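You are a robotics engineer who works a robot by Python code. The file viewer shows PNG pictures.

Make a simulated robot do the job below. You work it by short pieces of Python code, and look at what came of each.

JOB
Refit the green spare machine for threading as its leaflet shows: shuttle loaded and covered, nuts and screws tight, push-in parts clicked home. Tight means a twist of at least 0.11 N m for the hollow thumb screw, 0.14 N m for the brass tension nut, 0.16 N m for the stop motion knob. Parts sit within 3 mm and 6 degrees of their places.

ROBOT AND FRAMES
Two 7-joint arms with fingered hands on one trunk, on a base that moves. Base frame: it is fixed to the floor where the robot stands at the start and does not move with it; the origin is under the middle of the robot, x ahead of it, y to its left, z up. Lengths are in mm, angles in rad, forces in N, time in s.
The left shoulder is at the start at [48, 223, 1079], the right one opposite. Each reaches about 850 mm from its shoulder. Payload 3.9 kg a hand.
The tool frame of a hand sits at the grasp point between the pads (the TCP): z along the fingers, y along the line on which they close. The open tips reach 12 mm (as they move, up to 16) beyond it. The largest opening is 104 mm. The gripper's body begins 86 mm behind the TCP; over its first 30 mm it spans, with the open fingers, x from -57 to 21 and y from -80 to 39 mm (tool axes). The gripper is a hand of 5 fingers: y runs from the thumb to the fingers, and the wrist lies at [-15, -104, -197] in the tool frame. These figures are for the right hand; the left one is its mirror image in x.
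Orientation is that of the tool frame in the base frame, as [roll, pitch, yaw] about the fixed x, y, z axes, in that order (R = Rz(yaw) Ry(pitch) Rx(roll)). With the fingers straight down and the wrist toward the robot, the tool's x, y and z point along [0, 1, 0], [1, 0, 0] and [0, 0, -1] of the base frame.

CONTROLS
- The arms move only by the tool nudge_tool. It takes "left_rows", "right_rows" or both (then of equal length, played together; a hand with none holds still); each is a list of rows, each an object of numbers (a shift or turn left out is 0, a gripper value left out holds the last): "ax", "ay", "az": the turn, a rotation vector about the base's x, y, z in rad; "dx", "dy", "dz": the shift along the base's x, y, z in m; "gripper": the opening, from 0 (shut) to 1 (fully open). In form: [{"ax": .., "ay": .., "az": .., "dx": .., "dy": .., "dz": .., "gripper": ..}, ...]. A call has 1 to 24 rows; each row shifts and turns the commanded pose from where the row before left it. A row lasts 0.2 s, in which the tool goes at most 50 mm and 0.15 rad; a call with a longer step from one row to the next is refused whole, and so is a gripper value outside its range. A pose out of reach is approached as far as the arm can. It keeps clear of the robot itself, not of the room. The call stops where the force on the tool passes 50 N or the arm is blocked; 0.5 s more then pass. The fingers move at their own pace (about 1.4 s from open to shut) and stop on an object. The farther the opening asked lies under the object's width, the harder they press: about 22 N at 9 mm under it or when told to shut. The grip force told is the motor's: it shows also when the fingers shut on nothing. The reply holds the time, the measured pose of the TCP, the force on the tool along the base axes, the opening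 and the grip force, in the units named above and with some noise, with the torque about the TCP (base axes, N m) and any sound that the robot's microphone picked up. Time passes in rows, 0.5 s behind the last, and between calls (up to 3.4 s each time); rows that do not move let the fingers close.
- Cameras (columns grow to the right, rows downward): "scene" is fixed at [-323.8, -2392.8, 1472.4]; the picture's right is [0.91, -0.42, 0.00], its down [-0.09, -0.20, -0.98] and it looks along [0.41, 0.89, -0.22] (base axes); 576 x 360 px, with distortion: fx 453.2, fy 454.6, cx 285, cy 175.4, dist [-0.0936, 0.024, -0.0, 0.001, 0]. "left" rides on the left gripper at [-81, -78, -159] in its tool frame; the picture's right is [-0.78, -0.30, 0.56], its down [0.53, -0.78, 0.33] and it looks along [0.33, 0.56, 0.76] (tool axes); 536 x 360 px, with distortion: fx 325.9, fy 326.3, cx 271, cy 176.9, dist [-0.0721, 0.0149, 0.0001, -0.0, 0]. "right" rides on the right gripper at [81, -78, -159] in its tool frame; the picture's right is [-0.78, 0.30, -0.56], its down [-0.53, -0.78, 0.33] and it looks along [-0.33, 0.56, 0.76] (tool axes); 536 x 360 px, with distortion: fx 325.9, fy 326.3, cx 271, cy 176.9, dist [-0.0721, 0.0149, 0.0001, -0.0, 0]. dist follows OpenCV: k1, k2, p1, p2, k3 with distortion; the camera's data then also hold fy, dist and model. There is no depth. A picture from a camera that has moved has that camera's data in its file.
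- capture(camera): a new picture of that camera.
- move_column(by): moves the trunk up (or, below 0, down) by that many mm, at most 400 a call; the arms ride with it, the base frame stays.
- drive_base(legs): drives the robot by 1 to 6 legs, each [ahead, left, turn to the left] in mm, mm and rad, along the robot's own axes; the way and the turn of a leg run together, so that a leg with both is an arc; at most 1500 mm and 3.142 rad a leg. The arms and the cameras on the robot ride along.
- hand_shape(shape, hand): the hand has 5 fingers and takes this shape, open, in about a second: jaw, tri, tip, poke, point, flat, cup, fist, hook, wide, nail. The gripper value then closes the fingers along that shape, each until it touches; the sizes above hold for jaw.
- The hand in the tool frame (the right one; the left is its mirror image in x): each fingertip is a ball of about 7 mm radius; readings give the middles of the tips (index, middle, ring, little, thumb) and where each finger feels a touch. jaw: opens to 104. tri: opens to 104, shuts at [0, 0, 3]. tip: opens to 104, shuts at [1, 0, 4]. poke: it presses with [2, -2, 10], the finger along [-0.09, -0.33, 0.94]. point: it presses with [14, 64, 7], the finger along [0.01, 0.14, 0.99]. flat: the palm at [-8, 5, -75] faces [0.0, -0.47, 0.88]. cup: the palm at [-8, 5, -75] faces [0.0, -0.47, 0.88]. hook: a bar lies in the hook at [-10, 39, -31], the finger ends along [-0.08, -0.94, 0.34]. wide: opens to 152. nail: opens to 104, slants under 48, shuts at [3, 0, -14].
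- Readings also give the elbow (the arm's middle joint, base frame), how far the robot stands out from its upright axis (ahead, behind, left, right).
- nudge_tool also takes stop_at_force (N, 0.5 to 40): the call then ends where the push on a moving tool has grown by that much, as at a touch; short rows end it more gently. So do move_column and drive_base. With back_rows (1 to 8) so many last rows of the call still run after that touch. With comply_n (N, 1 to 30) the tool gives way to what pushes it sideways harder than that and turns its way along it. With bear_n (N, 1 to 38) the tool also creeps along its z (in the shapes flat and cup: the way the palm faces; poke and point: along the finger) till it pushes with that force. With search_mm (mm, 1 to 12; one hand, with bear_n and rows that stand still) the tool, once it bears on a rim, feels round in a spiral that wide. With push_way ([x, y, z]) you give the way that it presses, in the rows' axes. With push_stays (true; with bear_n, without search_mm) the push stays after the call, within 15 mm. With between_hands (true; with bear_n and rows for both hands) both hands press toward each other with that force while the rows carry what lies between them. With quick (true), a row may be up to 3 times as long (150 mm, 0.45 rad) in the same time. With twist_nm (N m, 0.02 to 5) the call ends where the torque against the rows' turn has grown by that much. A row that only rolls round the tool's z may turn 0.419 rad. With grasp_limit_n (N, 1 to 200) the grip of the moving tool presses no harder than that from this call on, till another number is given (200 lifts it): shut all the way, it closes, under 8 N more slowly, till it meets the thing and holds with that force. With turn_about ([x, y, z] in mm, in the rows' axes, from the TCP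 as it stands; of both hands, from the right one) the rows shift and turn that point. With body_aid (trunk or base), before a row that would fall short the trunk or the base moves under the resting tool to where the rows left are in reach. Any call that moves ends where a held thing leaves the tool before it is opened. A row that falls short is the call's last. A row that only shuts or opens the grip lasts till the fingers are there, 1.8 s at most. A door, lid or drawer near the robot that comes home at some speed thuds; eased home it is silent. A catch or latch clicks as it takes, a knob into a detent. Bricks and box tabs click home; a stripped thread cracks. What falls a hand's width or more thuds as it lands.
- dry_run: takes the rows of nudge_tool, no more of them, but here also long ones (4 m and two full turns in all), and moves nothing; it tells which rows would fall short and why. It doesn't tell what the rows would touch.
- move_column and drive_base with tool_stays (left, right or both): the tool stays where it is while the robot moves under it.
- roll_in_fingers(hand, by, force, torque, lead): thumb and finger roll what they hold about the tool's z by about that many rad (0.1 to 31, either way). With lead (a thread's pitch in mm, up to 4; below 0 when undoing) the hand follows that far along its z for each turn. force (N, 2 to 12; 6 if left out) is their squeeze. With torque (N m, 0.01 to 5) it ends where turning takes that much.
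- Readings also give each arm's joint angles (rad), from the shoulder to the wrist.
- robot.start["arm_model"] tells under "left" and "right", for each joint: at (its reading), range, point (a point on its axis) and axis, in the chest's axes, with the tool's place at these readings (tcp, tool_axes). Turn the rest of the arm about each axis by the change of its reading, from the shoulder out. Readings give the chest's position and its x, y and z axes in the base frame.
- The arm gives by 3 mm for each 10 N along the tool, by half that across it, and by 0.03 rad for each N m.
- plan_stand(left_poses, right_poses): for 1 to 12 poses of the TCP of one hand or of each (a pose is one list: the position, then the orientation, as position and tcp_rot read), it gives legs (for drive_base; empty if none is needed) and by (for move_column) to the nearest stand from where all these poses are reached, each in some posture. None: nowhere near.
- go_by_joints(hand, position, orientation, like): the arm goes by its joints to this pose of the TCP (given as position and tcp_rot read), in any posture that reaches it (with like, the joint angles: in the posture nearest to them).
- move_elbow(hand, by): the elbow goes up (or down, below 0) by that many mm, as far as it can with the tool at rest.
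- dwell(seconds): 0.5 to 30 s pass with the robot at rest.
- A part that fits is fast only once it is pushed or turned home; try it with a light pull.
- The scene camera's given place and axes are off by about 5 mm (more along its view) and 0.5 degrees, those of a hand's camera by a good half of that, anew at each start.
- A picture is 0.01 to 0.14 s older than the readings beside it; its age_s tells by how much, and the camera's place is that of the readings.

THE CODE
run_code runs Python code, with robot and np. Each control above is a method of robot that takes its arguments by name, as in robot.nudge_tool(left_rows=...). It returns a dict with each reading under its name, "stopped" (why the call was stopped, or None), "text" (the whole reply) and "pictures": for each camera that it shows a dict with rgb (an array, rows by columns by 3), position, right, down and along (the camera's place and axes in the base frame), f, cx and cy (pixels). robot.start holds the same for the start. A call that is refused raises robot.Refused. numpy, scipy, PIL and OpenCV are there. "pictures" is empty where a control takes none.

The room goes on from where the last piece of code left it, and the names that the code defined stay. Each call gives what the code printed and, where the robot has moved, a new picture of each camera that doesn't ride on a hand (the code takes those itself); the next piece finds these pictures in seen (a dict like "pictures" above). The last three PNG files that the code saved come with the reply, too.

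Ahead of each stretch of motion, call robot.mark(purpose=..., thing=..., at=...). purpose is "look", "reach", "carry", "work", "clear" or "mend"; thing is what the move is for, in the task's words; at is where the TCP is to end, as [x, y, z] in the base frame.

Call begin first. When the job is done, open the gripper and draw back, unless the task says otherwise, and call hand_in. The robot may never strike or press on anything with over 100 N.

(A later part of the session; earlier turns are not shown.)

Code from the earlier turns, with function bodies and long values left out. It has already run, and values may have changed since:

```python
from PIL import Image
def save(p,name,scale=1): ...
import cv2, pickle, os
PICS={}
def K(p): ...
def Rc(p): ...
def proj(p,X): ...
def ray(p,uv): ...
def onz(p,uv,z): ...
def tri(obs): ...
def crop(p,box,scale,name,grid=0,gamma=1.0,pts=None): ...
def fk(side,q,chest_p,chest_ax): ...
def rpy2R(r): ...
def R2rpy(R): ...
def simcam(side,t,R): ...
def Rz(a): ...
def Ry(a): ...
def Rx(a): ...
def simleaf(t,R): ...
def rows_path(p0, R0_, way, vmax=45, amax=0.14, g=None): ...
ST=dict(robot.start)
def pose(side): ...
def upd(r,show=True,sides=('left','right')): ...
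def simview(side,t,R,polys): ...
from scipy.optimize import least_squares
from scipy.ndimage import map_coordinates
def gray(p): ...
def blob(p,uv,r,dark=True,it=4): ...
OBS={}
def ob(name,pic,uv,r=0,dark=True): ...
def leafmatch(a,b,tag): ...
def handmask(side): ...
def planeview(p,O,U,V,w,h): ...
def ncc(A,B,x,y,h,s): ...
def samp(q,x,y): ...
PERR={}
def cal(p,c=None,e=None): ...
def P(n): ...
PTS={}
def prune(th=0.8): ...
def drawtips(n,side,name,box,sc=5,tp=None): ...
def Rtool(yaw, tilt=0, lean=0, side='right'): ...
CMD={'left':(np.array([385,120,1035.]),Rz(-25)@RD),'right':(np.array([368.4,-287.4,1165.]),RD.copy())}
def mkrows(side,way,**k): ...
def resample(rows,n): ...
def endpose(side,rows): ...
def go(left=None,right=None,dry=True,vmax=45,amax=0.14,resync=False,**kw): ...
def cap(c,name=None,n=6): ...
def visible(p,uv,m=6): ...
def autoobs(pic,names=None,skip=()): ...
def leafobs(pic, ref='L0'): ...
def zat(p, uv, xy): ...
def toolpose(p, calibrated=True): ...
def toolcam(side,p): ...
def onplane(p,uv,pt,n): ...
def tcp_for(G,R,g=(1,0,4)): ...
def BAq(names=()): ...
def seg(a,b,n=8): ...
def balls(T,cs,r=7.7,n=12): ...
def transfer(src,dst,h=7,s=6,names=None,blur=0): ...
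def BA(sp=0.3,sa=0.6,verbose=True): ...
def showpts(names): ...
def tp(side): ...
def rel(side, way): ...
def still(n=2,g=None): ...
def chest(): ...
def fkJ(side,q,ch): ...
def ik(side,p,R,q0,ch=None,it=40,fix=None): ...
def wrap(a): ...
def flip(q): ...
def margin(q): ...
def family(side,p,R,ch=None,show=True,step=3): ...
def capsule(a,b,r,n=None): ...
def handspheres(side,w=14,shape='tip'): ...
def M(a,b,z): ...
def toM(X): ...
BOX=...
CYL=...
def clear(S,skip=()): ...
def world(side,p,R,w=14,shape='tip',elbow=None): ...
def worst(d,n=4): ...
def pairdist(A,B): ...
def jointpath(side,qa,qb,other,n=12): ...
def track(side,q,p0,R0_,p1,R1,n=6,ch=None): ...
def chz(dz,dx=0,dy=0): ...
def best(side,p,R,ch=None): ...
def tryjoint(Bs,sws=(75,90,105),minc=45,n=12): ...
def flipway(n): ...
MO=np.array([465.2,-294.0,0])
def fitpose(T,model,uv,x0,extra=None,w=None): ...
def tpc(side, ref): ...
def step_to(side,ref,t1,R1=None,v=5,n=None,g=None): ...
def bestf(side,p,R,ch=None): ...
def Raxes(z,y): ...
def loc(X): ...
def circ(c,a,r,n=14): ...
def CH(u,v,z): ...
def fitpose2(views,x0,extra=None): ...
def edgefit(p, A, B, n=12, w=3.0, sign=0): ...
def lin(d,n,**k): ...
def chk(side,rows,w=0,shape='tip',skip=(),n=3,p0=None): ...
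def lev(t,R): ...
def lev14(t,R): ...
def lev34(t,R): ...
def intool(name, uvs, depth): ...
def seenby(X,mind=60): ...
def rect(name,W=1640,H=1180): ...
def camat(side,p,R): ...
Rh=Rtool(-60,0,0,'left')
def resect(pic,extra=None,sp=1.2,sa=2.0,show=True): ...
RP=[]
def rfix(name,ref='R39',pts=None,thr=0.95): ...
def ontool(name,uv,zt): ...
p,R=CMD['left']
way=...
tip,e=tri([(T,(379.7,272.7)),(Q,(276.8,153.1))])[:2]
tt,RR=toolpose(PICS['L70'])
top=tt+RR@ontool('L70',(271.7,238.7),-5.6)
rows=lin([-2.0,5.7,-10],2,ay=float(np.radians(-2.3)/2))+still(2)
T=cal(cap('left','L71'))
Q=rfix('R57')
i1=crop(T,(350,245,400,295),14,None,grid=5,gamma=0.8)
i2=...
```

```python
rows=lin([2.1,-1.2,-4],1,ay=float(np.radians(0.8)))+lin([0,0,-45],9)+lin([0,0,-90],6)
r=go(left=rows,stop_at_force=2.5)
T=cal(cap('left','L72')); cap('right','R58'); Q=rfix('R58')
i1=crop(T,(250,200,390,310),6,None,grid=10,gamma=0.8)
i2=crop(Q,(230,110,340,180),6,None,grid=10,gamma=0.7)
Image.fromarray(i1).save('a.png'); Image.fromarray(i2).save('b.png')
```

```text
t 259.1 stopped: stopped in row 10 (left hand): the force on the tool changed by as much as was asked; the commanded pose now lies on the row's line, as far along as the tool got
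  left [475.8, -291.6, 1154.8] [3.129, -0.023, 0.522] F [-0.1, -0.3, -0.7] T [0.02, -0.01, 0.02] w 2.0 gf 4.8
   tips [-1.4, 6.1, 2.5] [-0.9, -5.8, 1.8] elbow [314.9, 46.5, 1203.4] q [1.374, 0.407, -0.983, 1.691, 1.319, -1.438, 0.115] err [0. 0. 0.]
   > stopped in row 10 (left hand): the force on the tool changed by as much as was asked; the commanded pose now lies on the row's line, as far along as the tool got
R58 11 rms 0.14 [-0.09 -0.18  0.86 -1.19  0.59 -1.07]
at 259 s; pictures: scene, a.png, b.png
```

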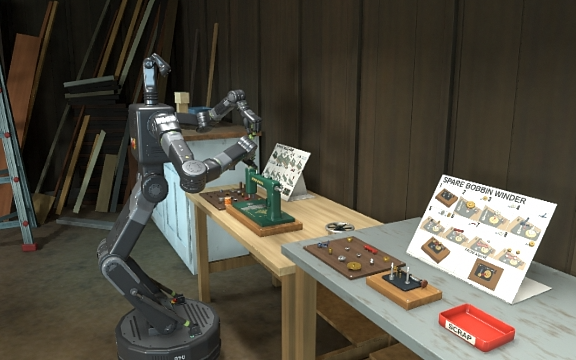

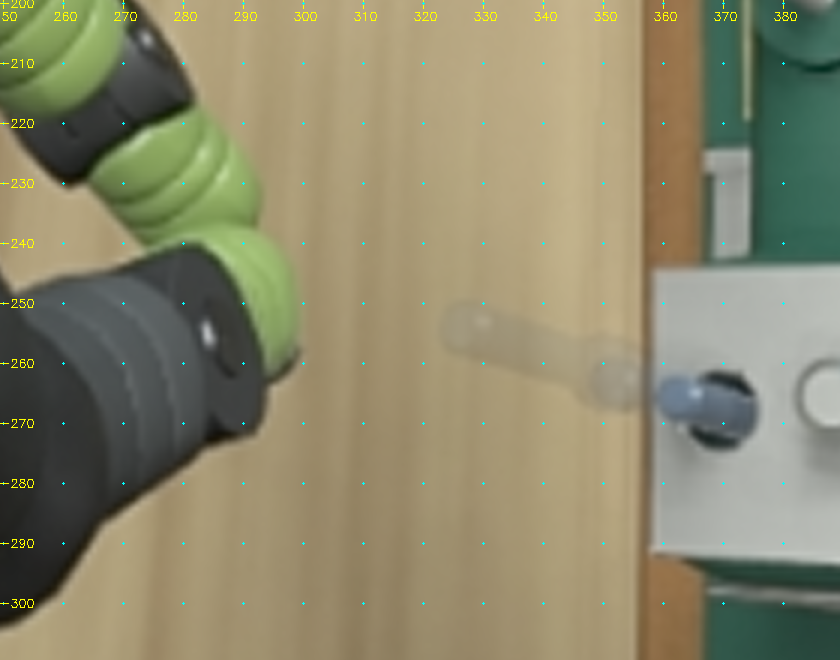

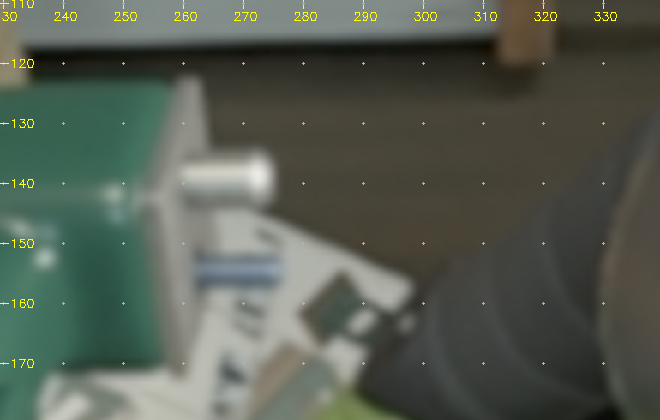

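```python
CYL['pbar']=(476.5,-293.5,3.3,1025)
def edges(q,c,r,a=(0,0,1),n=36,s=2.5,chan=None,sign=0,arc=None):
    im=q['rgb'].astype(float); g=(im.mean(2) if chan is None else im@np.array(chan,float))
    pts=circ(np.array(c,float),a,r,n); uv=proj(q,pts); c0=proj(q,[c])[0]; out=[]
    for i,w in enumerate(uv):
        tg=uv[(i+1)%n]-uv[i-1]; nn=np.array([tg[1],-tg[0]]); nn/=np.linalg.norm(nn)
        if nn@(w-c0)<0: nn=-nn
        if not(3<w[0]<532 and 3<w[1]<356): continue
        if arc is not None and not arc(w,nn): continue
        ts=np.arange(-s,s+.01,.1); v=map_coordinates(g,[w[1]+ts*nn[1],w[0]+ts*nn[0]],order=3,mode='nearest'); dv=np.gradient(v)
        dv=np.abs(dv) if sign==0 else dv*sign; k=np.argmax(dv)
        if 0<k<len(ts)-1 and dv[k]>0.4: out.append(w+ts[k]*nn)
    return np.array(out)
def circres(q,c,r,a,E):
    uv=proj(q,circ(np.array(c,float),a,r,180)); d=E[:,None,:]-uv[None]; k=np.argmin((d**2).sum(2),1)
    tg=np.roll(uv,-1,0)[k]-np.roll(uv,1,0)[k]; nn=np.c_[tg[:,1],-tg[:,0]]; nn/=np.linalg.norm(nn,axis=1)[:,None]
    return (d[np.arange(len(E)),k]*nn).sum(1)
def fitcirc(names,c,r,a=(0,0,1),fixz=False,fixr=False,it=2,**kw):
    x=np.r_[c,r].astype(float); x0=x.copy()
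    for _ in range(it):
        Es={k:edges(P(k),x[:3],x[3],a,**kw) for k in names}
        f=lambda x:np.r_[np.concatenate([circres(P(k),x[:3],x[3],a,E) for k,E in Es.items() if len(E)])/0.3,(x[2]-x0[2])/(0.01 if fixz else 30),(x[3]-x0[3])/(0.01 if fixr else 30)]
        s=least_squares(f,x,loss='soft_l1',diff_step=None,x_scale=1); x=s.x
    print('circle',x.round(2),'rms px %.2f'%(0.3*np.sqrt((s.fun**2).mean())),{k:len(E) for k,E in Es.items()}); return x
D1=fitcirc(['L45','L46','R3','R7','L7','R39'],PTS['disc1']-[0,0,2],14,sign=-1)
D2=fitcirc(['L45','L46','R3','L7','R39'],PTS['disc2']-[0,0,2],14,sign=-1)
FT=fitcirc(['L45','L46','R3','R7','R4b'],PTS['felt']-[0,0,1],15,chan=(1,-1,0),sign=-1)
ims=[]
for k in('L45','R39','L13'):
    q=P(k); u,v=proj(q,D1[:3])[0].astype(int); h=int(22*326/((D1[:3]-q['position'])@q['along']))
    ims.append(cv2.resize(crop(q,(u-h,v-h,u+h,v+h),300/h,None,gamma=0.6,pts=proj(q,circ(D1[:3],(0,0,1),D1[3]))),(600,600)))
Image.fromarray(np.hstack(ims)).save('a.png')
Image.fromarray(rect('L1')[430:800,0:700]).resize((1400,740),Image.BICUBIC).save('b.png')
```

```text
circle [455.34 -70.57 780.77  13.16] rms px 0.25 {'L45': 36, 'L46': 36, 'R3': 36, 'R7': 36, 'L7': 36, 'R39': 36}
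circle [452.55 -10.69 780.65  13.12] rms px 0.26 {'L45': 36, 'L46': 36, 'R3': 36, 'L7': 36, 'R39': 33}
circle [520.59 -77.66 781.42  16.13] rms px 0.27 {'L45': 36, 'L46': 36, 'R3': 36, 'R7': 36, 'R4b': 22}
at 259 s; pictures: a.png, b.png
```

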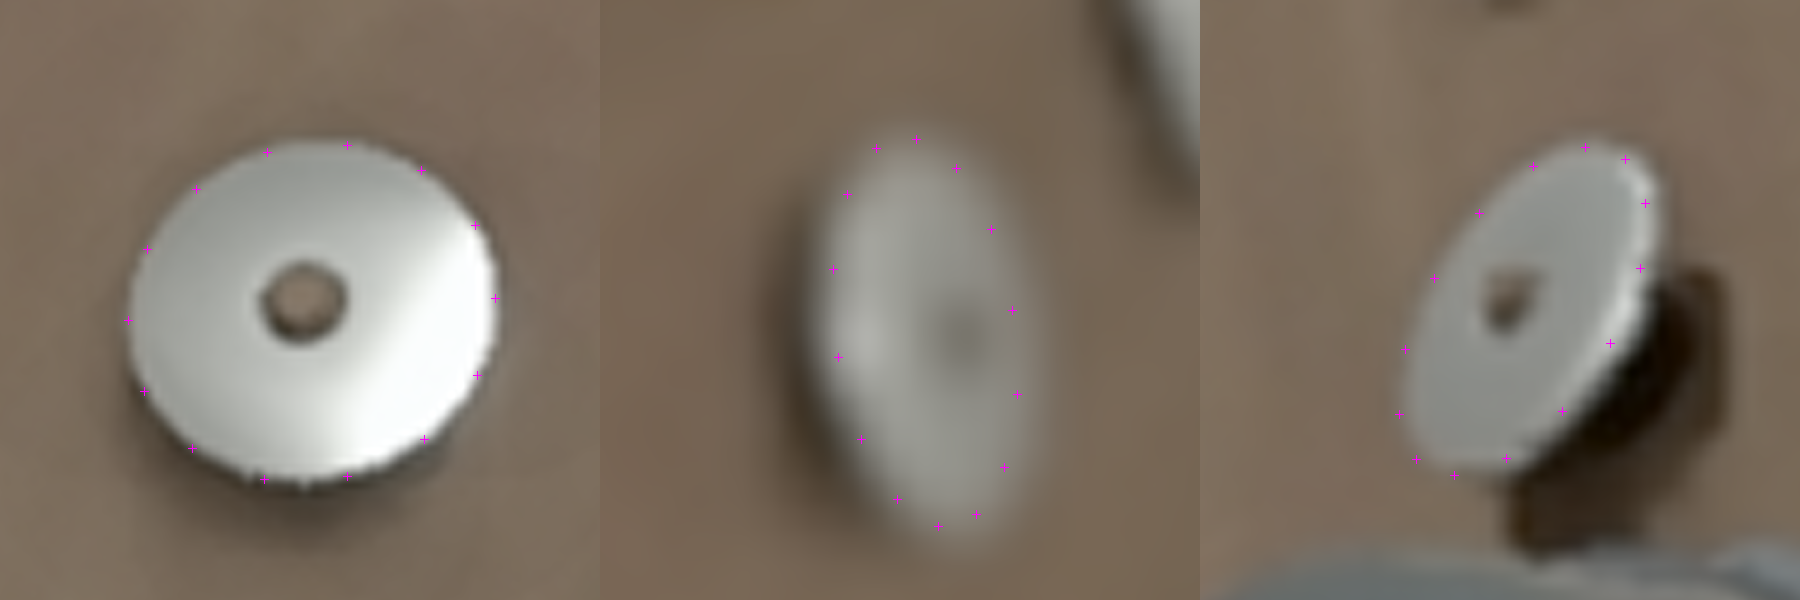

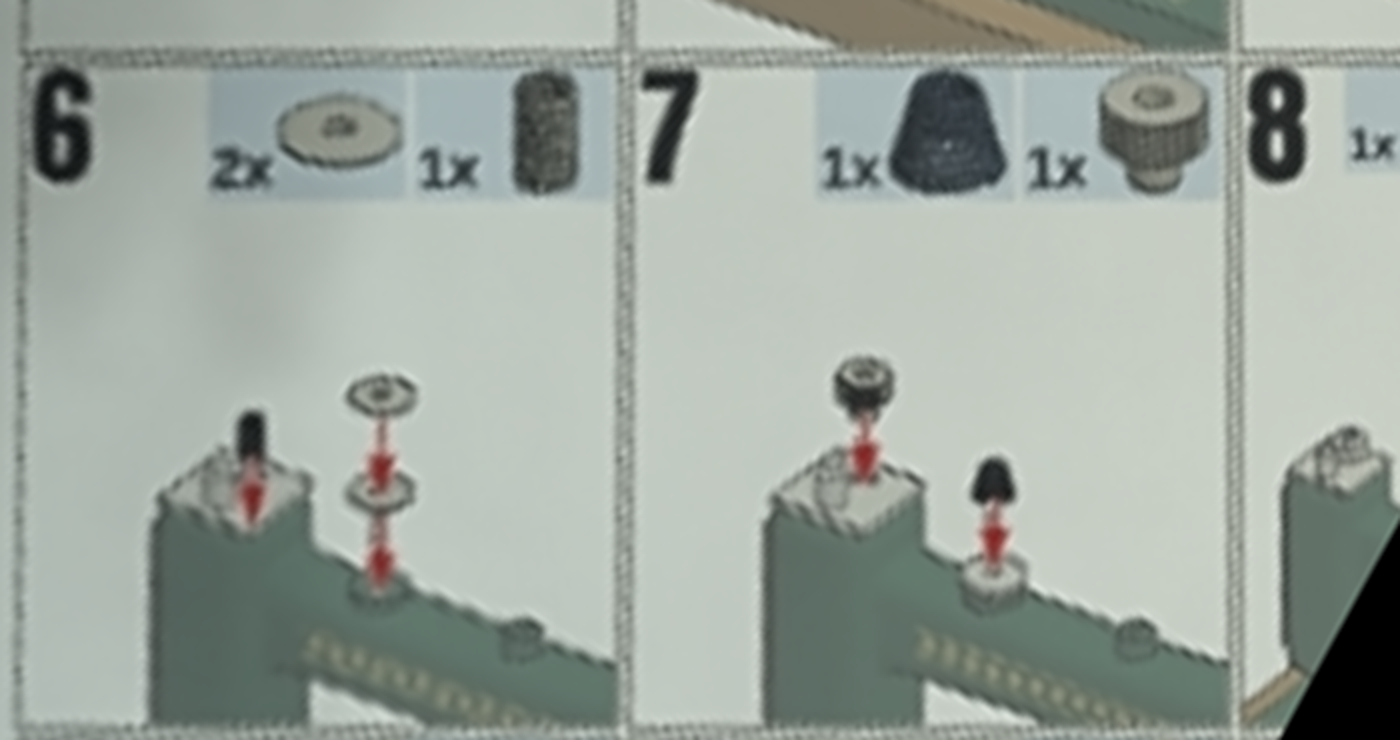

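```python
BOX['head']=((-27,-26,893),(27,28,1008)); print(MO, toM(np.array([PTS['studtop'],PTS['holeP'],PTS['holeN']])))
SB=fitcirc(['L50','L70','R39'],[468.4,-365,989],11.5,s=2); 
for yaw in(-60,-45,-30,-15,0):
    R=Rtool(yaw,0,1.8,'left'); p=np.array([468.4,-365,984.])
    print(yaw,worst(clear(world('left',p,R,24,'nail'),('stud',))),best('left',p,R)[:2], worst(clear(world('left',np.array([455.3,-70.6,770]),R,36,'nail'),('disc1',)),3),best('left',np.array([455.3,-70.6,770]),R)[:2])
SR=world('right',*CMD['right'],20,'tip',ST['right_elbow'])
def handgap(p,R,w=24,shape='nail'):
    S=world('left',p,R,w,shape); SR=world('right',*CMD['right'],20,'tip',ST['right_elbow'])
    return float((np.linalg.norm(S[:,None,:3]-SR[None,:,:3],axis=2)-S[:,None,3]-SR[None,:,3]).min())
print([round(handgap(np.array([468.4,-365,z]),Rtool(y,0,0,'left'))) for z in(984,1020) for y in(-45,-30,-15)])
```

```text
[ 465.2 -294.     0. ] [[  -0.54  -71.03 1022.11]
 [  11.3    -0.08 1006.86]
 [ -11.57    0.13 1007.08]]
circle [ 468.44 -365.46  987.51   12.09] rms px 0.71 {'L50': 27, 'L70': 27, 'R39': 29}
-60 [('head', -3), ('arm', 3), ('nbar', 8), ('pbar', 24)] (75, 0.73) [('table', 4), ('disc2', 5), ('knob', 17)] (75, 1.11)
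-45 [('arm', 3), ('head', 4), ('nbar', 19), ('pbar', 33)] (75, 0.71) [('table', 4), ('knob', 13), ('felt', 17)] (60, 0.99)
-30 [('arm', 3), ('head', 10), ('pbar', 24), ('nbar', 31)] (75, 0.67) [('table', 4), ('felt', 11), ('knob', 15)] (60, 0.9)
-15 [('arm', 3), ('head', 8), ('pbar', 16), ('nbar', 23)] (75, 0.58) [('table', 4), ('felt', 4), ('spring', 7)] (60, 0.83)
0 [('arm', 3), ('head', 8), ('pbar', 13), ('nbar', 15)] (90, 0.52) [('felt', 2), ('table', 4), ('spring', 5)] (60, 0.8)
[97, 66, 36, 106, 77, 50]
at 259 s; pictures: none, as the robot has not moved
```

```python
robot.mark(purpose='reach',thing='first tension disc',at=[456,-71,770])
r=upd(robot.hand_shape(shape='nail',hand='left'),sides=('left',)); CMD['left']=pose('left')
Rd=Rtool(-35,0,1.8,'left')
way=[(np.array([460,-150,1040.]),Rtool(-48,0,1,'left'),0.35),(np.array([456,-75,860.]),Rd,0.35),(np.array([455.5,-70.5,795.]),Rd,0.35,25)]
rows=mkrows('left',way)
if chk('left',rows,w=36,shape='nail'):
    r=go(left=rows+still(2),grasp_limit_n=200)
    T=cal(cap('left','L73')); autoobs('L73'); T=resect('L73'); tt,RR=toolpose(PICS['L73']); print(tt)
    tips=np.array(ST['left_fingertips'])[[0,4]]@RR.T+tt
    crop(T,(220,160,380,320),6,'a.png',grid=10,gamma=0.7,pts=np.vstack([proj(T,circ(D1[:3],(0,0,1),D1[3])),proj(T,tips)]))
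```

```text
t 260.3 stopped: None
  left [475.7, -291.6, 1155.0] [3.128, -0.023, 0.521] F [-0.1, -0.1, 0.1] T [0.01, 0.02, 0.03] w 96.2 gf 0.0
13 rows; least clearance [('disc1', (20, 13)), ('knob', (23, 13)), ('spring', (26, 13)), ('table', (29, 13)), ('felt', (31, 13))]
every row is in reach
t 264.3 stopped: None
  left [454.5, -70.5, 793.7] [3.11, 0.001, 0.964] F [-0.2, -0.1, 0.1] T [-0.02, 0.03, 0.03] w 35.5 gf 0.0
   tips [-2.3, 24.5, -14.2] [-2.1, -25.8, -14.6] elbow [135.7, 175.9, 1073.4] q [0.562, 0.888, -1.031, 1.66, 0.88, -0.648, 0.119] err [-1.   0.  -1.3]
   > left_mean force: [-0.06, -0.05, -0.19]
   > right_mean force: [0.15, 0.12, -0.13]
L73 {'rivFR': [-8.2, -7.3], 'disc1': [0.2, -1.7], 'spool': [-0.2, -2.4]}
L73 3 rms 2.18 [  0.75  -1.52   6.21 -19.7   13.61   2.81]
[456.36 -71.65 788.02]
at 264 s; pictures: scene, a.png
```

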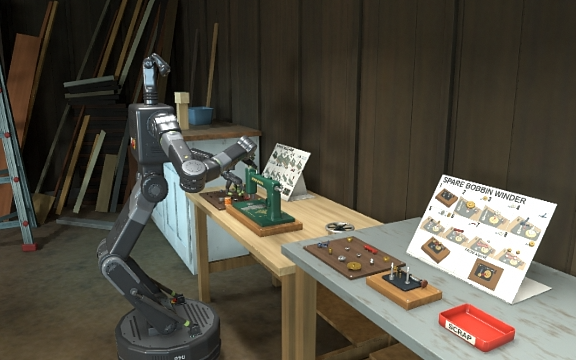

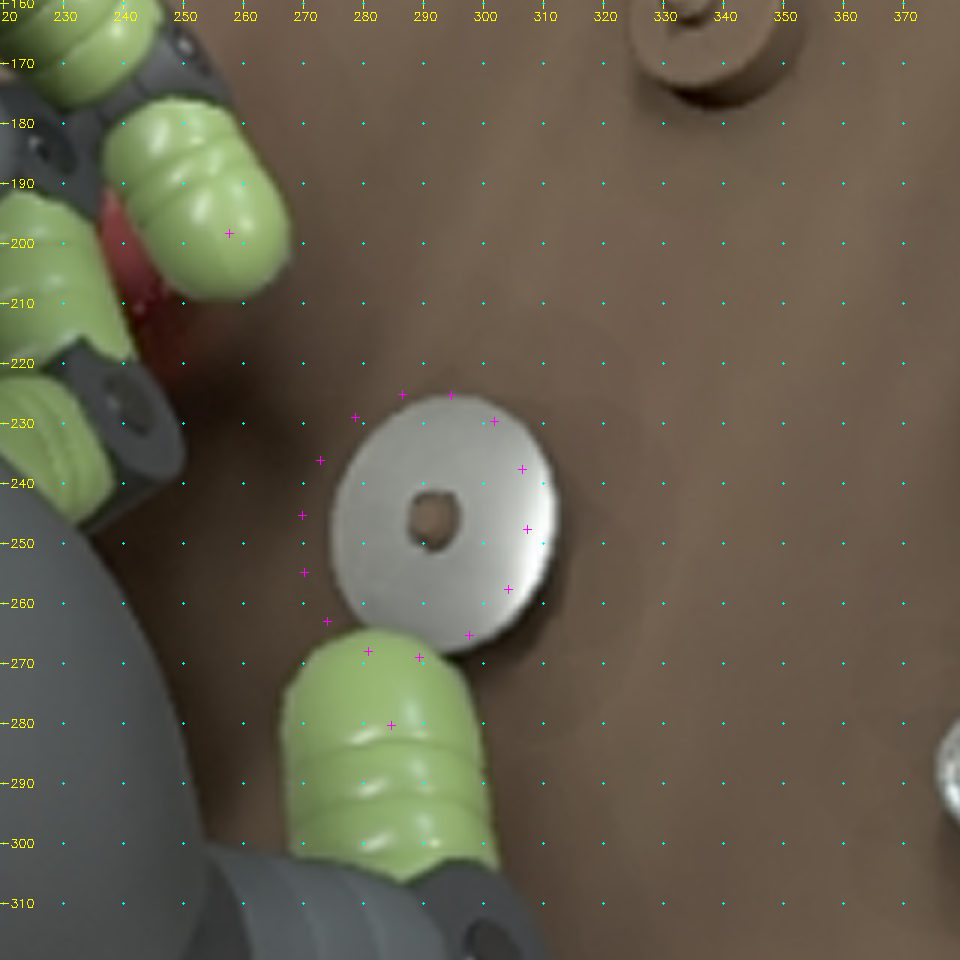

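```python
OBS['rivFR'].pop('L73'); PERR.pop('L73'); T=resect('L73'); tt,RR=toolpose(PICS['L73']); print(tt)
c=fitcirc(['L73'],D1[:3],13.1,fixz=True,sign=-1,arc=lambda w,n:w[1]<262); print('tool',RR.T@(c[:3]-tt))
print(ontool('L73',(256,197.8),-14.2),ontool('L73',(282.7,279.5),-14.6))
def zest(side='left',n=1):
    return pose(side)[0][2]
print('z reading',pose('left')[0][2],'cmd',CMD['left'][0][2])
```

```text
L73 2 rms 0.03 [-0.06  0.95 -0.35 -0.2  -0.12  0.39]
[455.16 -70.83 794.65]
circle [455.55 -70.5  780.77  13.17] rms px 0.12 {'L73': 27}
tool [ 0.48 -0.31 13.89]
[ -1.36  25.53 -14.2 ] [ -1.24 -24.98 -14.6 ]
z reading 793.7 cmd 795.0000000000001
at 264 s; pictures: none, as the robot has not moved
```

```python
d=RR@np.array([1.5,-0.5,24.0])
r=go(left=lin(d*[1,1,0.5],2)+lin([0,0,d[2]/2],3),stop_at_force=4)
T=cal(cap('left','L74')); i1=crop(T,(230,180,320,290),6,None,grid=10,gamma=0.7)
r=go(left=still(3,0.12),grasp_limit_n=5)
T=cal(cap('left','L75')); i2=crop(T,(230,180,320,290),6,None,grid=10,gamma=0.7)
if 'left_touch' in r['text']:
    robot.mark(purpose='carry',thing='first tension disc',at=[468,-365,985])
    r=go(left=lin([0,0,6],2)+lin([0,0,16],2)+still(1))
T=cal(cap('left','L76')); i3=crop(T,(230,180,320,290),6,None,grid=10,gamma=0.7)
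Image.fromarray(np.hstack([i1,i2,i3])).save('a.png')
```

```text
t 265.9 stopped: None
  left [458.4, -68.9, 771.1] [3.11, 0.001, 0.964] F [0.3, 0.8, 0.3] T [0.0, 0.02, -0.02] w 35.5 gf 0.0
   tips [-2.3, 24.5, -14.2] [-2.1, -25.8, -14.6] elbow [139.9, 167.6, 1064.0] q [0.545, 0.855, -1.047, 1.587, 0.883, -0.597, 0.08] err [1.82 0.5  0.1 ]
t 268.0 stopped: None
  left [457.1, -69.0, 772.1] [3.11, 0.001, 0.964] F [-0.4, -0.1, 2.3] T [0.0, 0.04, -0.02] w 19.2 gf 4.9
   tips [-3.5, 17.0, -13.0] [-3.1, -19.6, -14.5] elbow [139.2, 169.0, 1065.0] q [0.546, 0.855, -1.047, 1.588, 0.883, -0.599, 0.082] err [0.52 0.4  1.1 ]
   > left_mean force: [-0.02, 0.15, 0.7]
   > left_touch: [[0.2, 12.1, -7.7], -, -, -, [-3.8, -12.6, -8.6]]
   > right_mean force: [0.18, -0.09, 0.18]
t 269.3 stopped: None
  left [456.9, -69.8, 793.8] [3.11, 0.001, 0.964] F [0.1, 0.3, -0.2] T [0.04, 0.03, 0.02] w 18.7 gf 4.9
   tips [-3.1, 15.4, -13.3] [-3.2, -19.3, -14.4] elbow [137.0, 175.1, 1071.8] q [0.56, 0.885, -1.03, 1.651, 0.885, -0.646, 0.11] err [ 0.32 -0.4   0.8 ]
   > left_touch: [[0.2, 11.7, -8.6], -, -, -, [-4.4, -14.8, -7.7]]
at 269 s; pictures: scene, a.png
```

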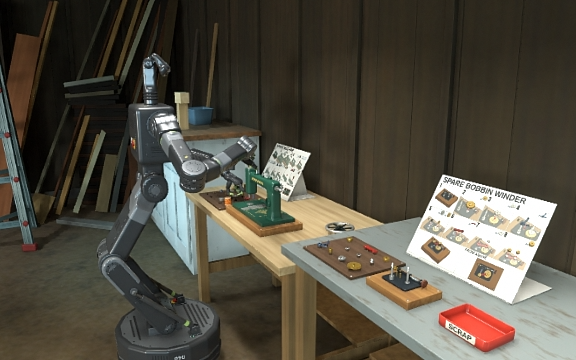

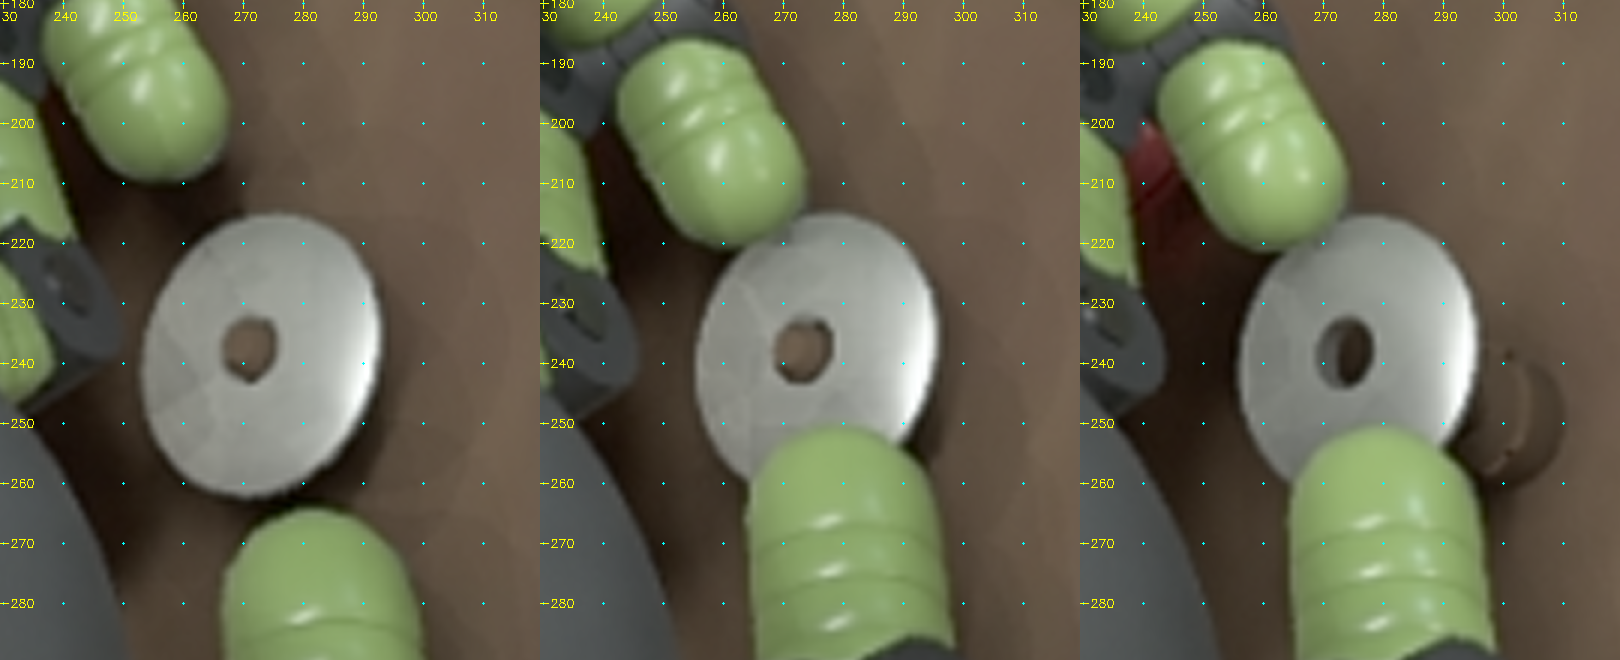

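```python
gd=np.array([-2.5,-1.0,-8.4]); R=CMD['left'][1]
tgt=PTS['studtop']+[0,0,8]-R@gd
way=[(np.array([452,-120,920.]),R),(np.array([450,-215,1035.]),R),(np.array([458,-300,1048.]),R),(tgt+[-2,8,10],R,None,30),(tgt,R,None,14)]
rows=mkrows('left',way)
if chk('left',rows,w=19,shape='nail',skip=('disc1',)):
    r=go(left=rows+still(2))
    T=cal(cap('left','L77')); tt,RR=toolpose(PICS['L77']); print(tt)
    i1=crop(T,(240,190,330,280),8,None,grid=10,gamma=0.7,pts=proj(T,[PTS['studtop']]))
    cap('right','R59'); Q=rfix('R59'); i2=crop(Q,(235,150,307,222),10,None,grid=10,gamma=0.7,pts=proj(Q,[PTS['studtop'],PTS['studtop']+[0,0,8]]))
    Image.fromarray(np.hstack([i1,i2])).save('a.png')
```

```text
13 rows; least clearance [('stud', (8, 13)), ('nbar', (25, 11)), ('head', (28, 13)), ('pbar', (30, 9)), ('arm', (41, 13))]
every row is in reach
t 273.0 stopped: None
  left [472.7, -364.8, 1021.4] [3.113, -0.001, 0.962] F [0.0, -0.3, -0.1] T [0.01, 0.0, 0.02] w 19.2 gf 4.6
   tips [-2.7, 15.5, -13.4] [-1.7, -19.2, -14.6] elbow [304.3, -18.2, 1110.9] q [1.094, 0.211, -1.115, 1.73, 0.7, -1.424, 0.667] err [ 1.85 -1.16 -0.35]
   > left_mean force: [-0.3, -0.23, -0.01]
   > left_touch: [[-0.5, 12.2, -7.8], -, -, -, [-3.5, -14.2, -7.2]]
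   > right_mean force: [-0.16, 0.03, -0.15]
[ 471.56 -365.74 1019.83]
R59 10 rms 0.23 [-0.25  0.08  0.32 -0.97  1.52 -1.1 ]
at 273 s; pictures: scene, a.png
```

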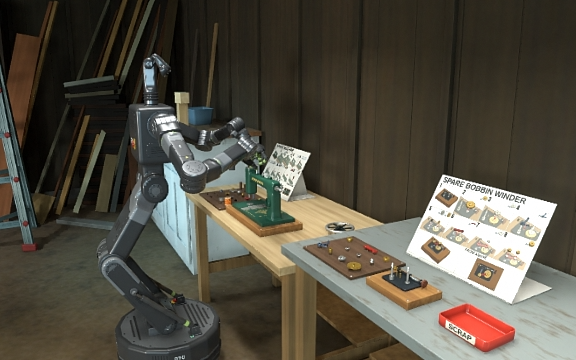

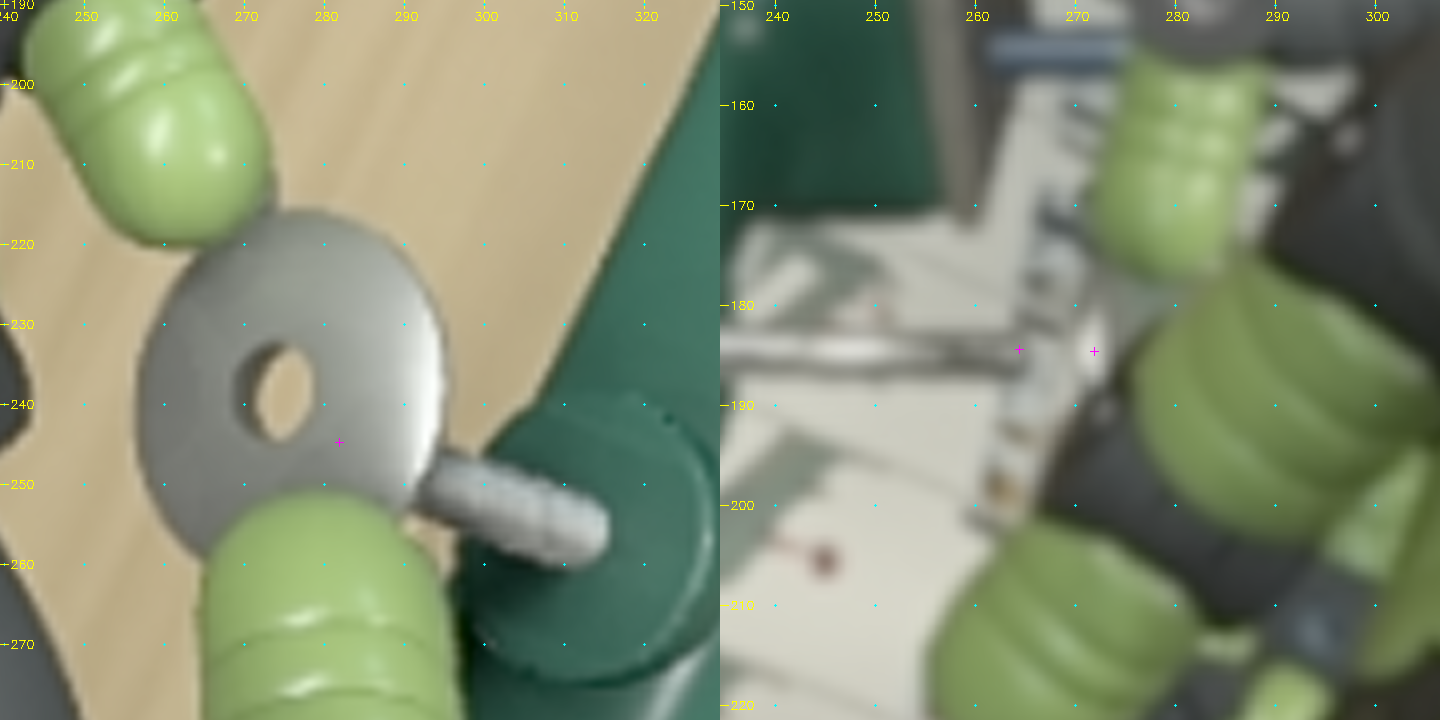

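```python
names=['gFL','gFR','dF','dL','dR','dC','bedFR','wrivFR','lipRo','lipLo','chR','chL','headFR']
X=np.array([PTS[n] for n in names]); uv=proj(T,X); print({n:u.round(0).tolist() for n,u in zip(names,uv)})
crop(T,(150,0,536,360),2.8,'a.png',grid=20,gamma=0.8,pts=uv)
ims=[crop(P(k),b,8,None,grid=10,gamma=0.8) for k,b in(('L50',(330,40,420,160)),('L70',(350,45,440,165)))]
Image.fromarray(np.hstack(ims)).save('b.png')
```

```text
{'gFL': [469.0, 294.0], 'gFR': [514.0, 186.0], 'dF': [463.0, 228.0], 'dL': [406.0, 243.0], 'dR': [433.0, 182.0], 'dC': [420.0, 213.0], 'bedFR': [564.0, 96.0], 'wrivFR': [588.0, 91.0], 'lipRo': [428.0, 285.0], 'lipLo': [407.0, 330.0], 'chR': [478.0, 314.0], 'chL': [460.0, 356.0], 'headFR': [286.0, 347.0]}
at 273 s; pictures: a.png, b.png
```

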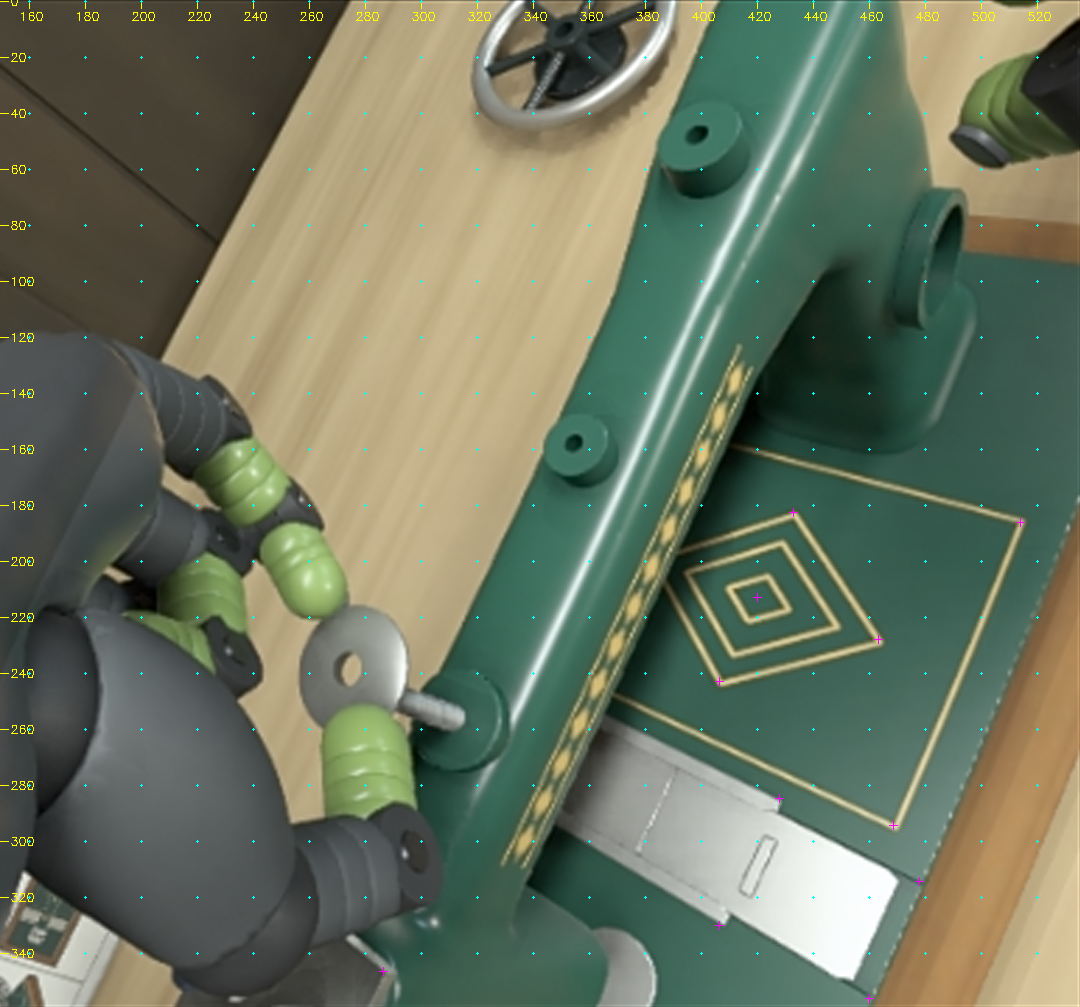

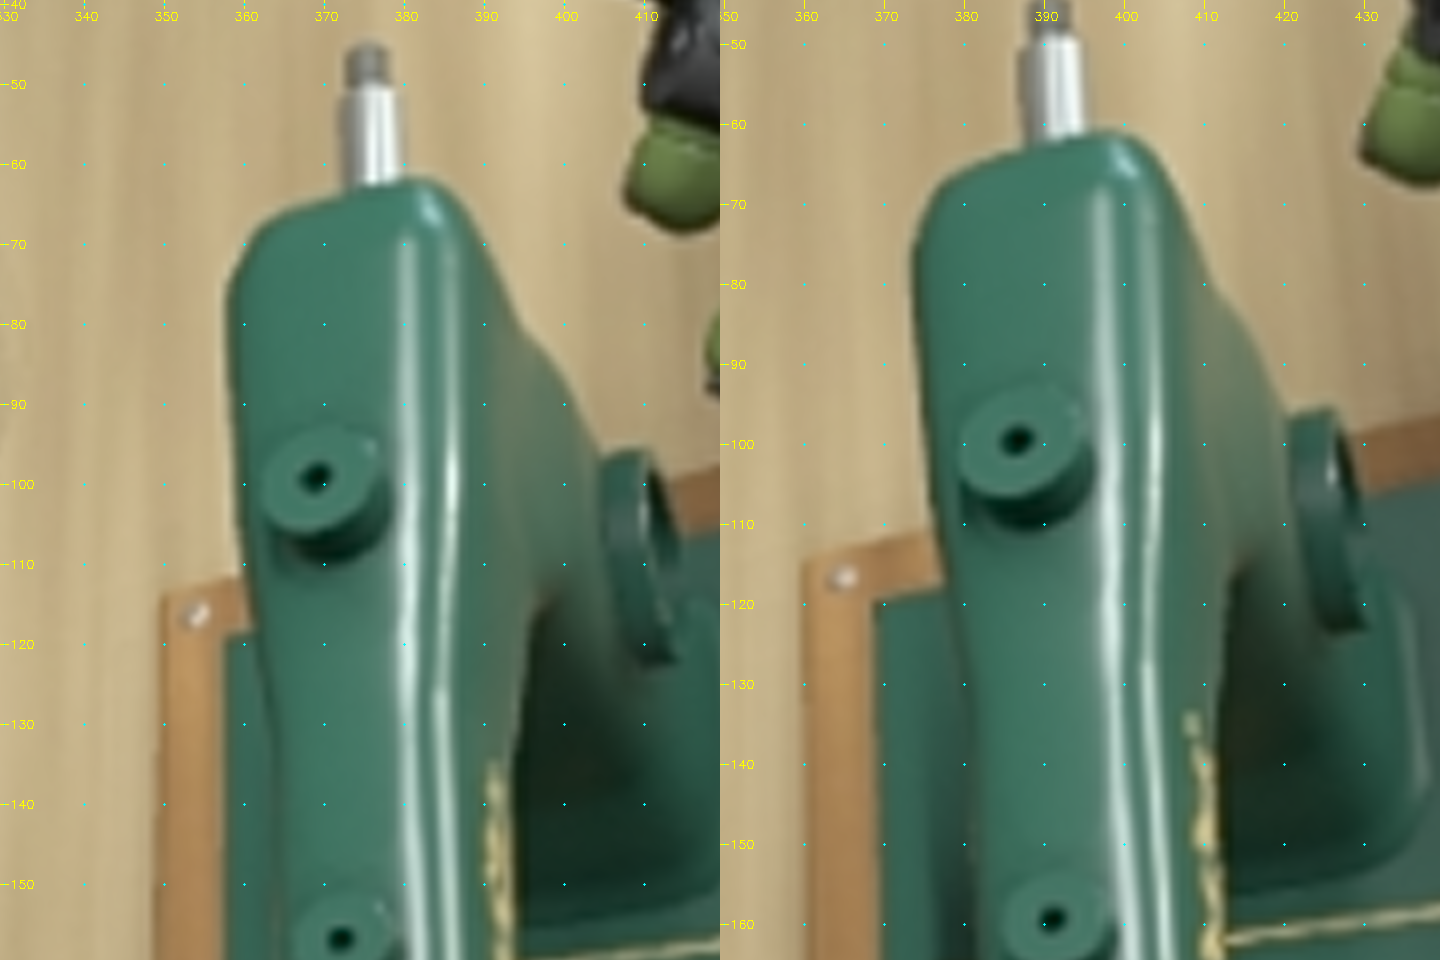

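```python
ob('pinB','L50',(369,99),2.6); ob('pinB','L70',(386.7,99.5),2.6); ob('pinB','L77',(398.3,47.2),4.5)
ob('oilB','L50',(372.2,156.8),2.4); ob('oilB','L70',(391,159.5),2.4); ob('oilB','L77',(354.3,157.6),4.2)
ob('studB','L77',(311.3,255.6)); ob('studB','L50',(374,212)); ob('studB','L70',(394.2,217)); ob('studB','R39',(234.3,185.3))
T=P('L77'); ims=[]
for n,uv in(('gFL',(469,294)),('gFR',(514,186)),('dF',(463,228)),('dL',(406,243)),('dR',(433,182)),('dC',(420,213))):
    ims.append(crop(T,(uv[0]-10,uv[1]-10,uv[0]+10,uv[1]+10),14,None,grid=5))
ims2=[]; Q0=P('R39')
for n in('gFL','gFR','dF','dL','dR','dC'):
    uv=proj(Q0,PTS[n])[0].round().astype(int); print(n,uv); ims2.append(crop(Q0,(uv[0]-10,uv[1]-10,uv[0]+10,uv[1]+10),14,None,grid=5))
Image.fromarray(np.vstack([np.hstack(ims),np.hstack(ims2)])).save('a.png')
crop(T,(285,230,335,280),16,'b.png',grid=5,gamma=0.7)
```

```text
gFL [ 50 144]
gFR [-45 227]
dF [ 26 203]
dL [ 72 210]
dR [ 26 264]
dC [ 51 234]
at 273 s; pictures: a.png, b.png
```

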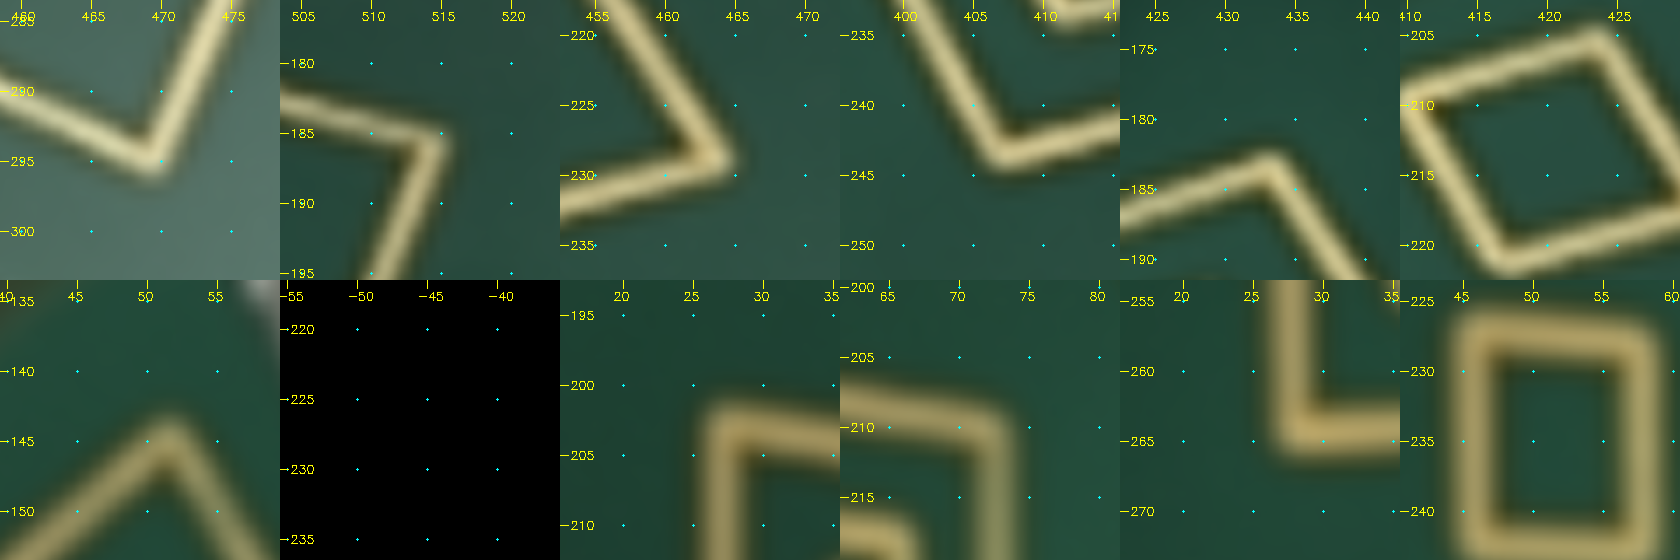

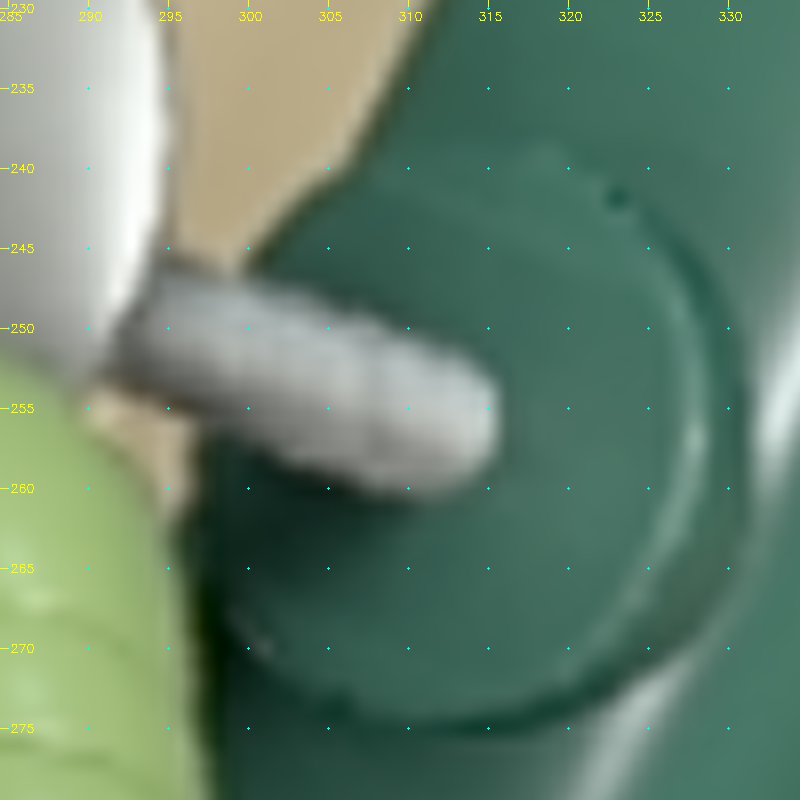

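```python
ob('studB','L77',(311.4,256.1))
for n,a,b in(('gFL',(469.5,295),(51.5,144.8)),('gFR',(514.6,185.8),None),('dF',(463.7,229),(27.3,202.7)),('dL',(406.9,243.7),(72.5,210)),('dR',(433.2,183.3),(27.9,264.7)),('dC',(420.3,213.4),(51.7,234.9))):
    ob(n,'L77',a)
    if b: ob(n,'R39',b)
# keep only observations that belong to fixed things
for k in('L47',): OBS['bar1top'].pop(k,None)
OBS.pop('bar1top'); OBS.pop('bar2top')
for k in [k for k in OBS['rivFL'] if k.startswith('L') and int(k[1:])>=54]: OBS['rivFL'].pop(k)
BA(verbose=False); showpts(['studtop','studB','oilB','pinB','holeP','holeN'])
T=P('L77'); tt,RR=toolpose(PICS['L77']); print('tcp',tt,PERR['L77'],PERR['R39'])
Q0=P('R39'); RP=[(np.ravel(onz(Q0,uv,X[2])),uv) for X,uv in RP]
hole=ontool('L77',(273.9,238.4),-10.9); hb=ontool('L77',(276.3,239.4),-8.4); print('hole top/bottom in tool',hole,hb,'world',tt+RR@hole,'to stud',PTS['studtop']-(tt+RR@hole))
```

```text
left [-2.35 -2.34  3.48 -2.23 -3.75  3.57] sd [0.37 0.36 0.46 0.82 0.71 0.64]
right [ 3.5  -0.34  2.22  4.32  1.13 -1.23] sd [0.41 0.29 0.43 0.62 0.67 0.58]
L77 9 rms 0.20 [-0.4  -0.58  0.06  0.47 -0.42 -0.03]
studtop [ 468.76 -364.96 1021.99] {'R0': [0.2, -0.2], 'S1': [0.3, -0.1], 'R2': [-0.2, -0.3], 'R21': [-0.2, 0.0], 'R39': [0.2, 0.1], 'L50': [0.4, -0.1], 'L70': [0.3, 0.0]}
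studB [ 468.8  -364.87  987.47] {'L77': [0.2, -0.1], 'L50': [0.1, 0.3], 'L70': [-0.1, 0.1], 'R39': [0.2, 0.2]}
oilB [ 472.05 -434.7   991.61] {'R39': [0.0, 0.1], 'L50': [0.1, 0.2], 'L70': [0.1, -0.1], 'L77': [-0.1, 0.0]}
pinB [ 476.04 -514.77  999.51] {'R39': [-0.4, -0.4], 'L50': [-0.1, 0.3], 'L70': [0.0, -0.4], 'L77': [-0.2, -0.4]}
holeP [ 476.51 -293.42 1006.81] {'R0': [-0.4, -0.0], 'R7': [-0.2, 0.2], 'R39': [0.4, 0.0], 'L70': [-0.0, -0.0]}
holeN [ 453.41 -294.53 1007.13] {'R0': [-0.1, 0.4], 'R7': [-0.3, -0.2], 'R39': [0.4, 0.4], 'L50': [-0.3, -0.0]}
tcp [ 472.15 -366.11 1020.28] [-0.4  -0.58  0.06  0.47 -0.42 -0.03] [-0.31 -0.23 -0.24  0.26 -1.69  0.32]
hole top/bottom in tool [ -1.87  -0.94 -10.9 ] [-1.78 -1.   -8.4 ] world [ 470.06 -366.95 1031.15] to stud [-1.3   1.99 -9.16]
at 273 s; pictures: none, as the robot has not moved
```

```python
r=go(left=lin([-1.1,2.1,-5],2)+still(2))
T=cal(cap('left','L78')); i1=crop(T,(255,220,315,265),14,None,grid=5,gamma=0.7)
cap('right','R60'); Q=rfix('R60'); i2=crop(Q,(245,162,290,207),14,None,grid=5,gamma=0.7,pts=proj(Q,[PTS['studtop'],PTS['studtop']+[0,0,3]]))
Image.fromarray(np.hstack([i1,i2])).save('a.png')
```

```text
t 273.9 stopped: None
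  left [471.2, -361.3, 1016.9] [3.113, -0.001, 0.962] F [-0.3, 0.1, 0.2] T [-0.02, 0.03, 0.01] w 19.2 gf 4.7
   tips [-2.7, 15.5, -13.4] [-1.7, -19.2, -14.6] elbow [303.2, -12.0, 1106.9] q [1.086, 0.222, -1.117, 1.74, 0.695, -1.421, 0.667] err [1.45 0.24 0.15]
   > left_mean force: [-0.24, 0.04, -0.08]
   > left_touch: [[0.4, 12.3, -8.0], -, -, -, [-3.0, -13.9, -7.6]]
   > right_mean force: [-0.09, 0.03, -0.31]
R60 9 rms 0.10 [-0.4  -0.03  0.69 -0.34 -0.45 -0.87]
at 274 s; pictures: scene, a.png
```

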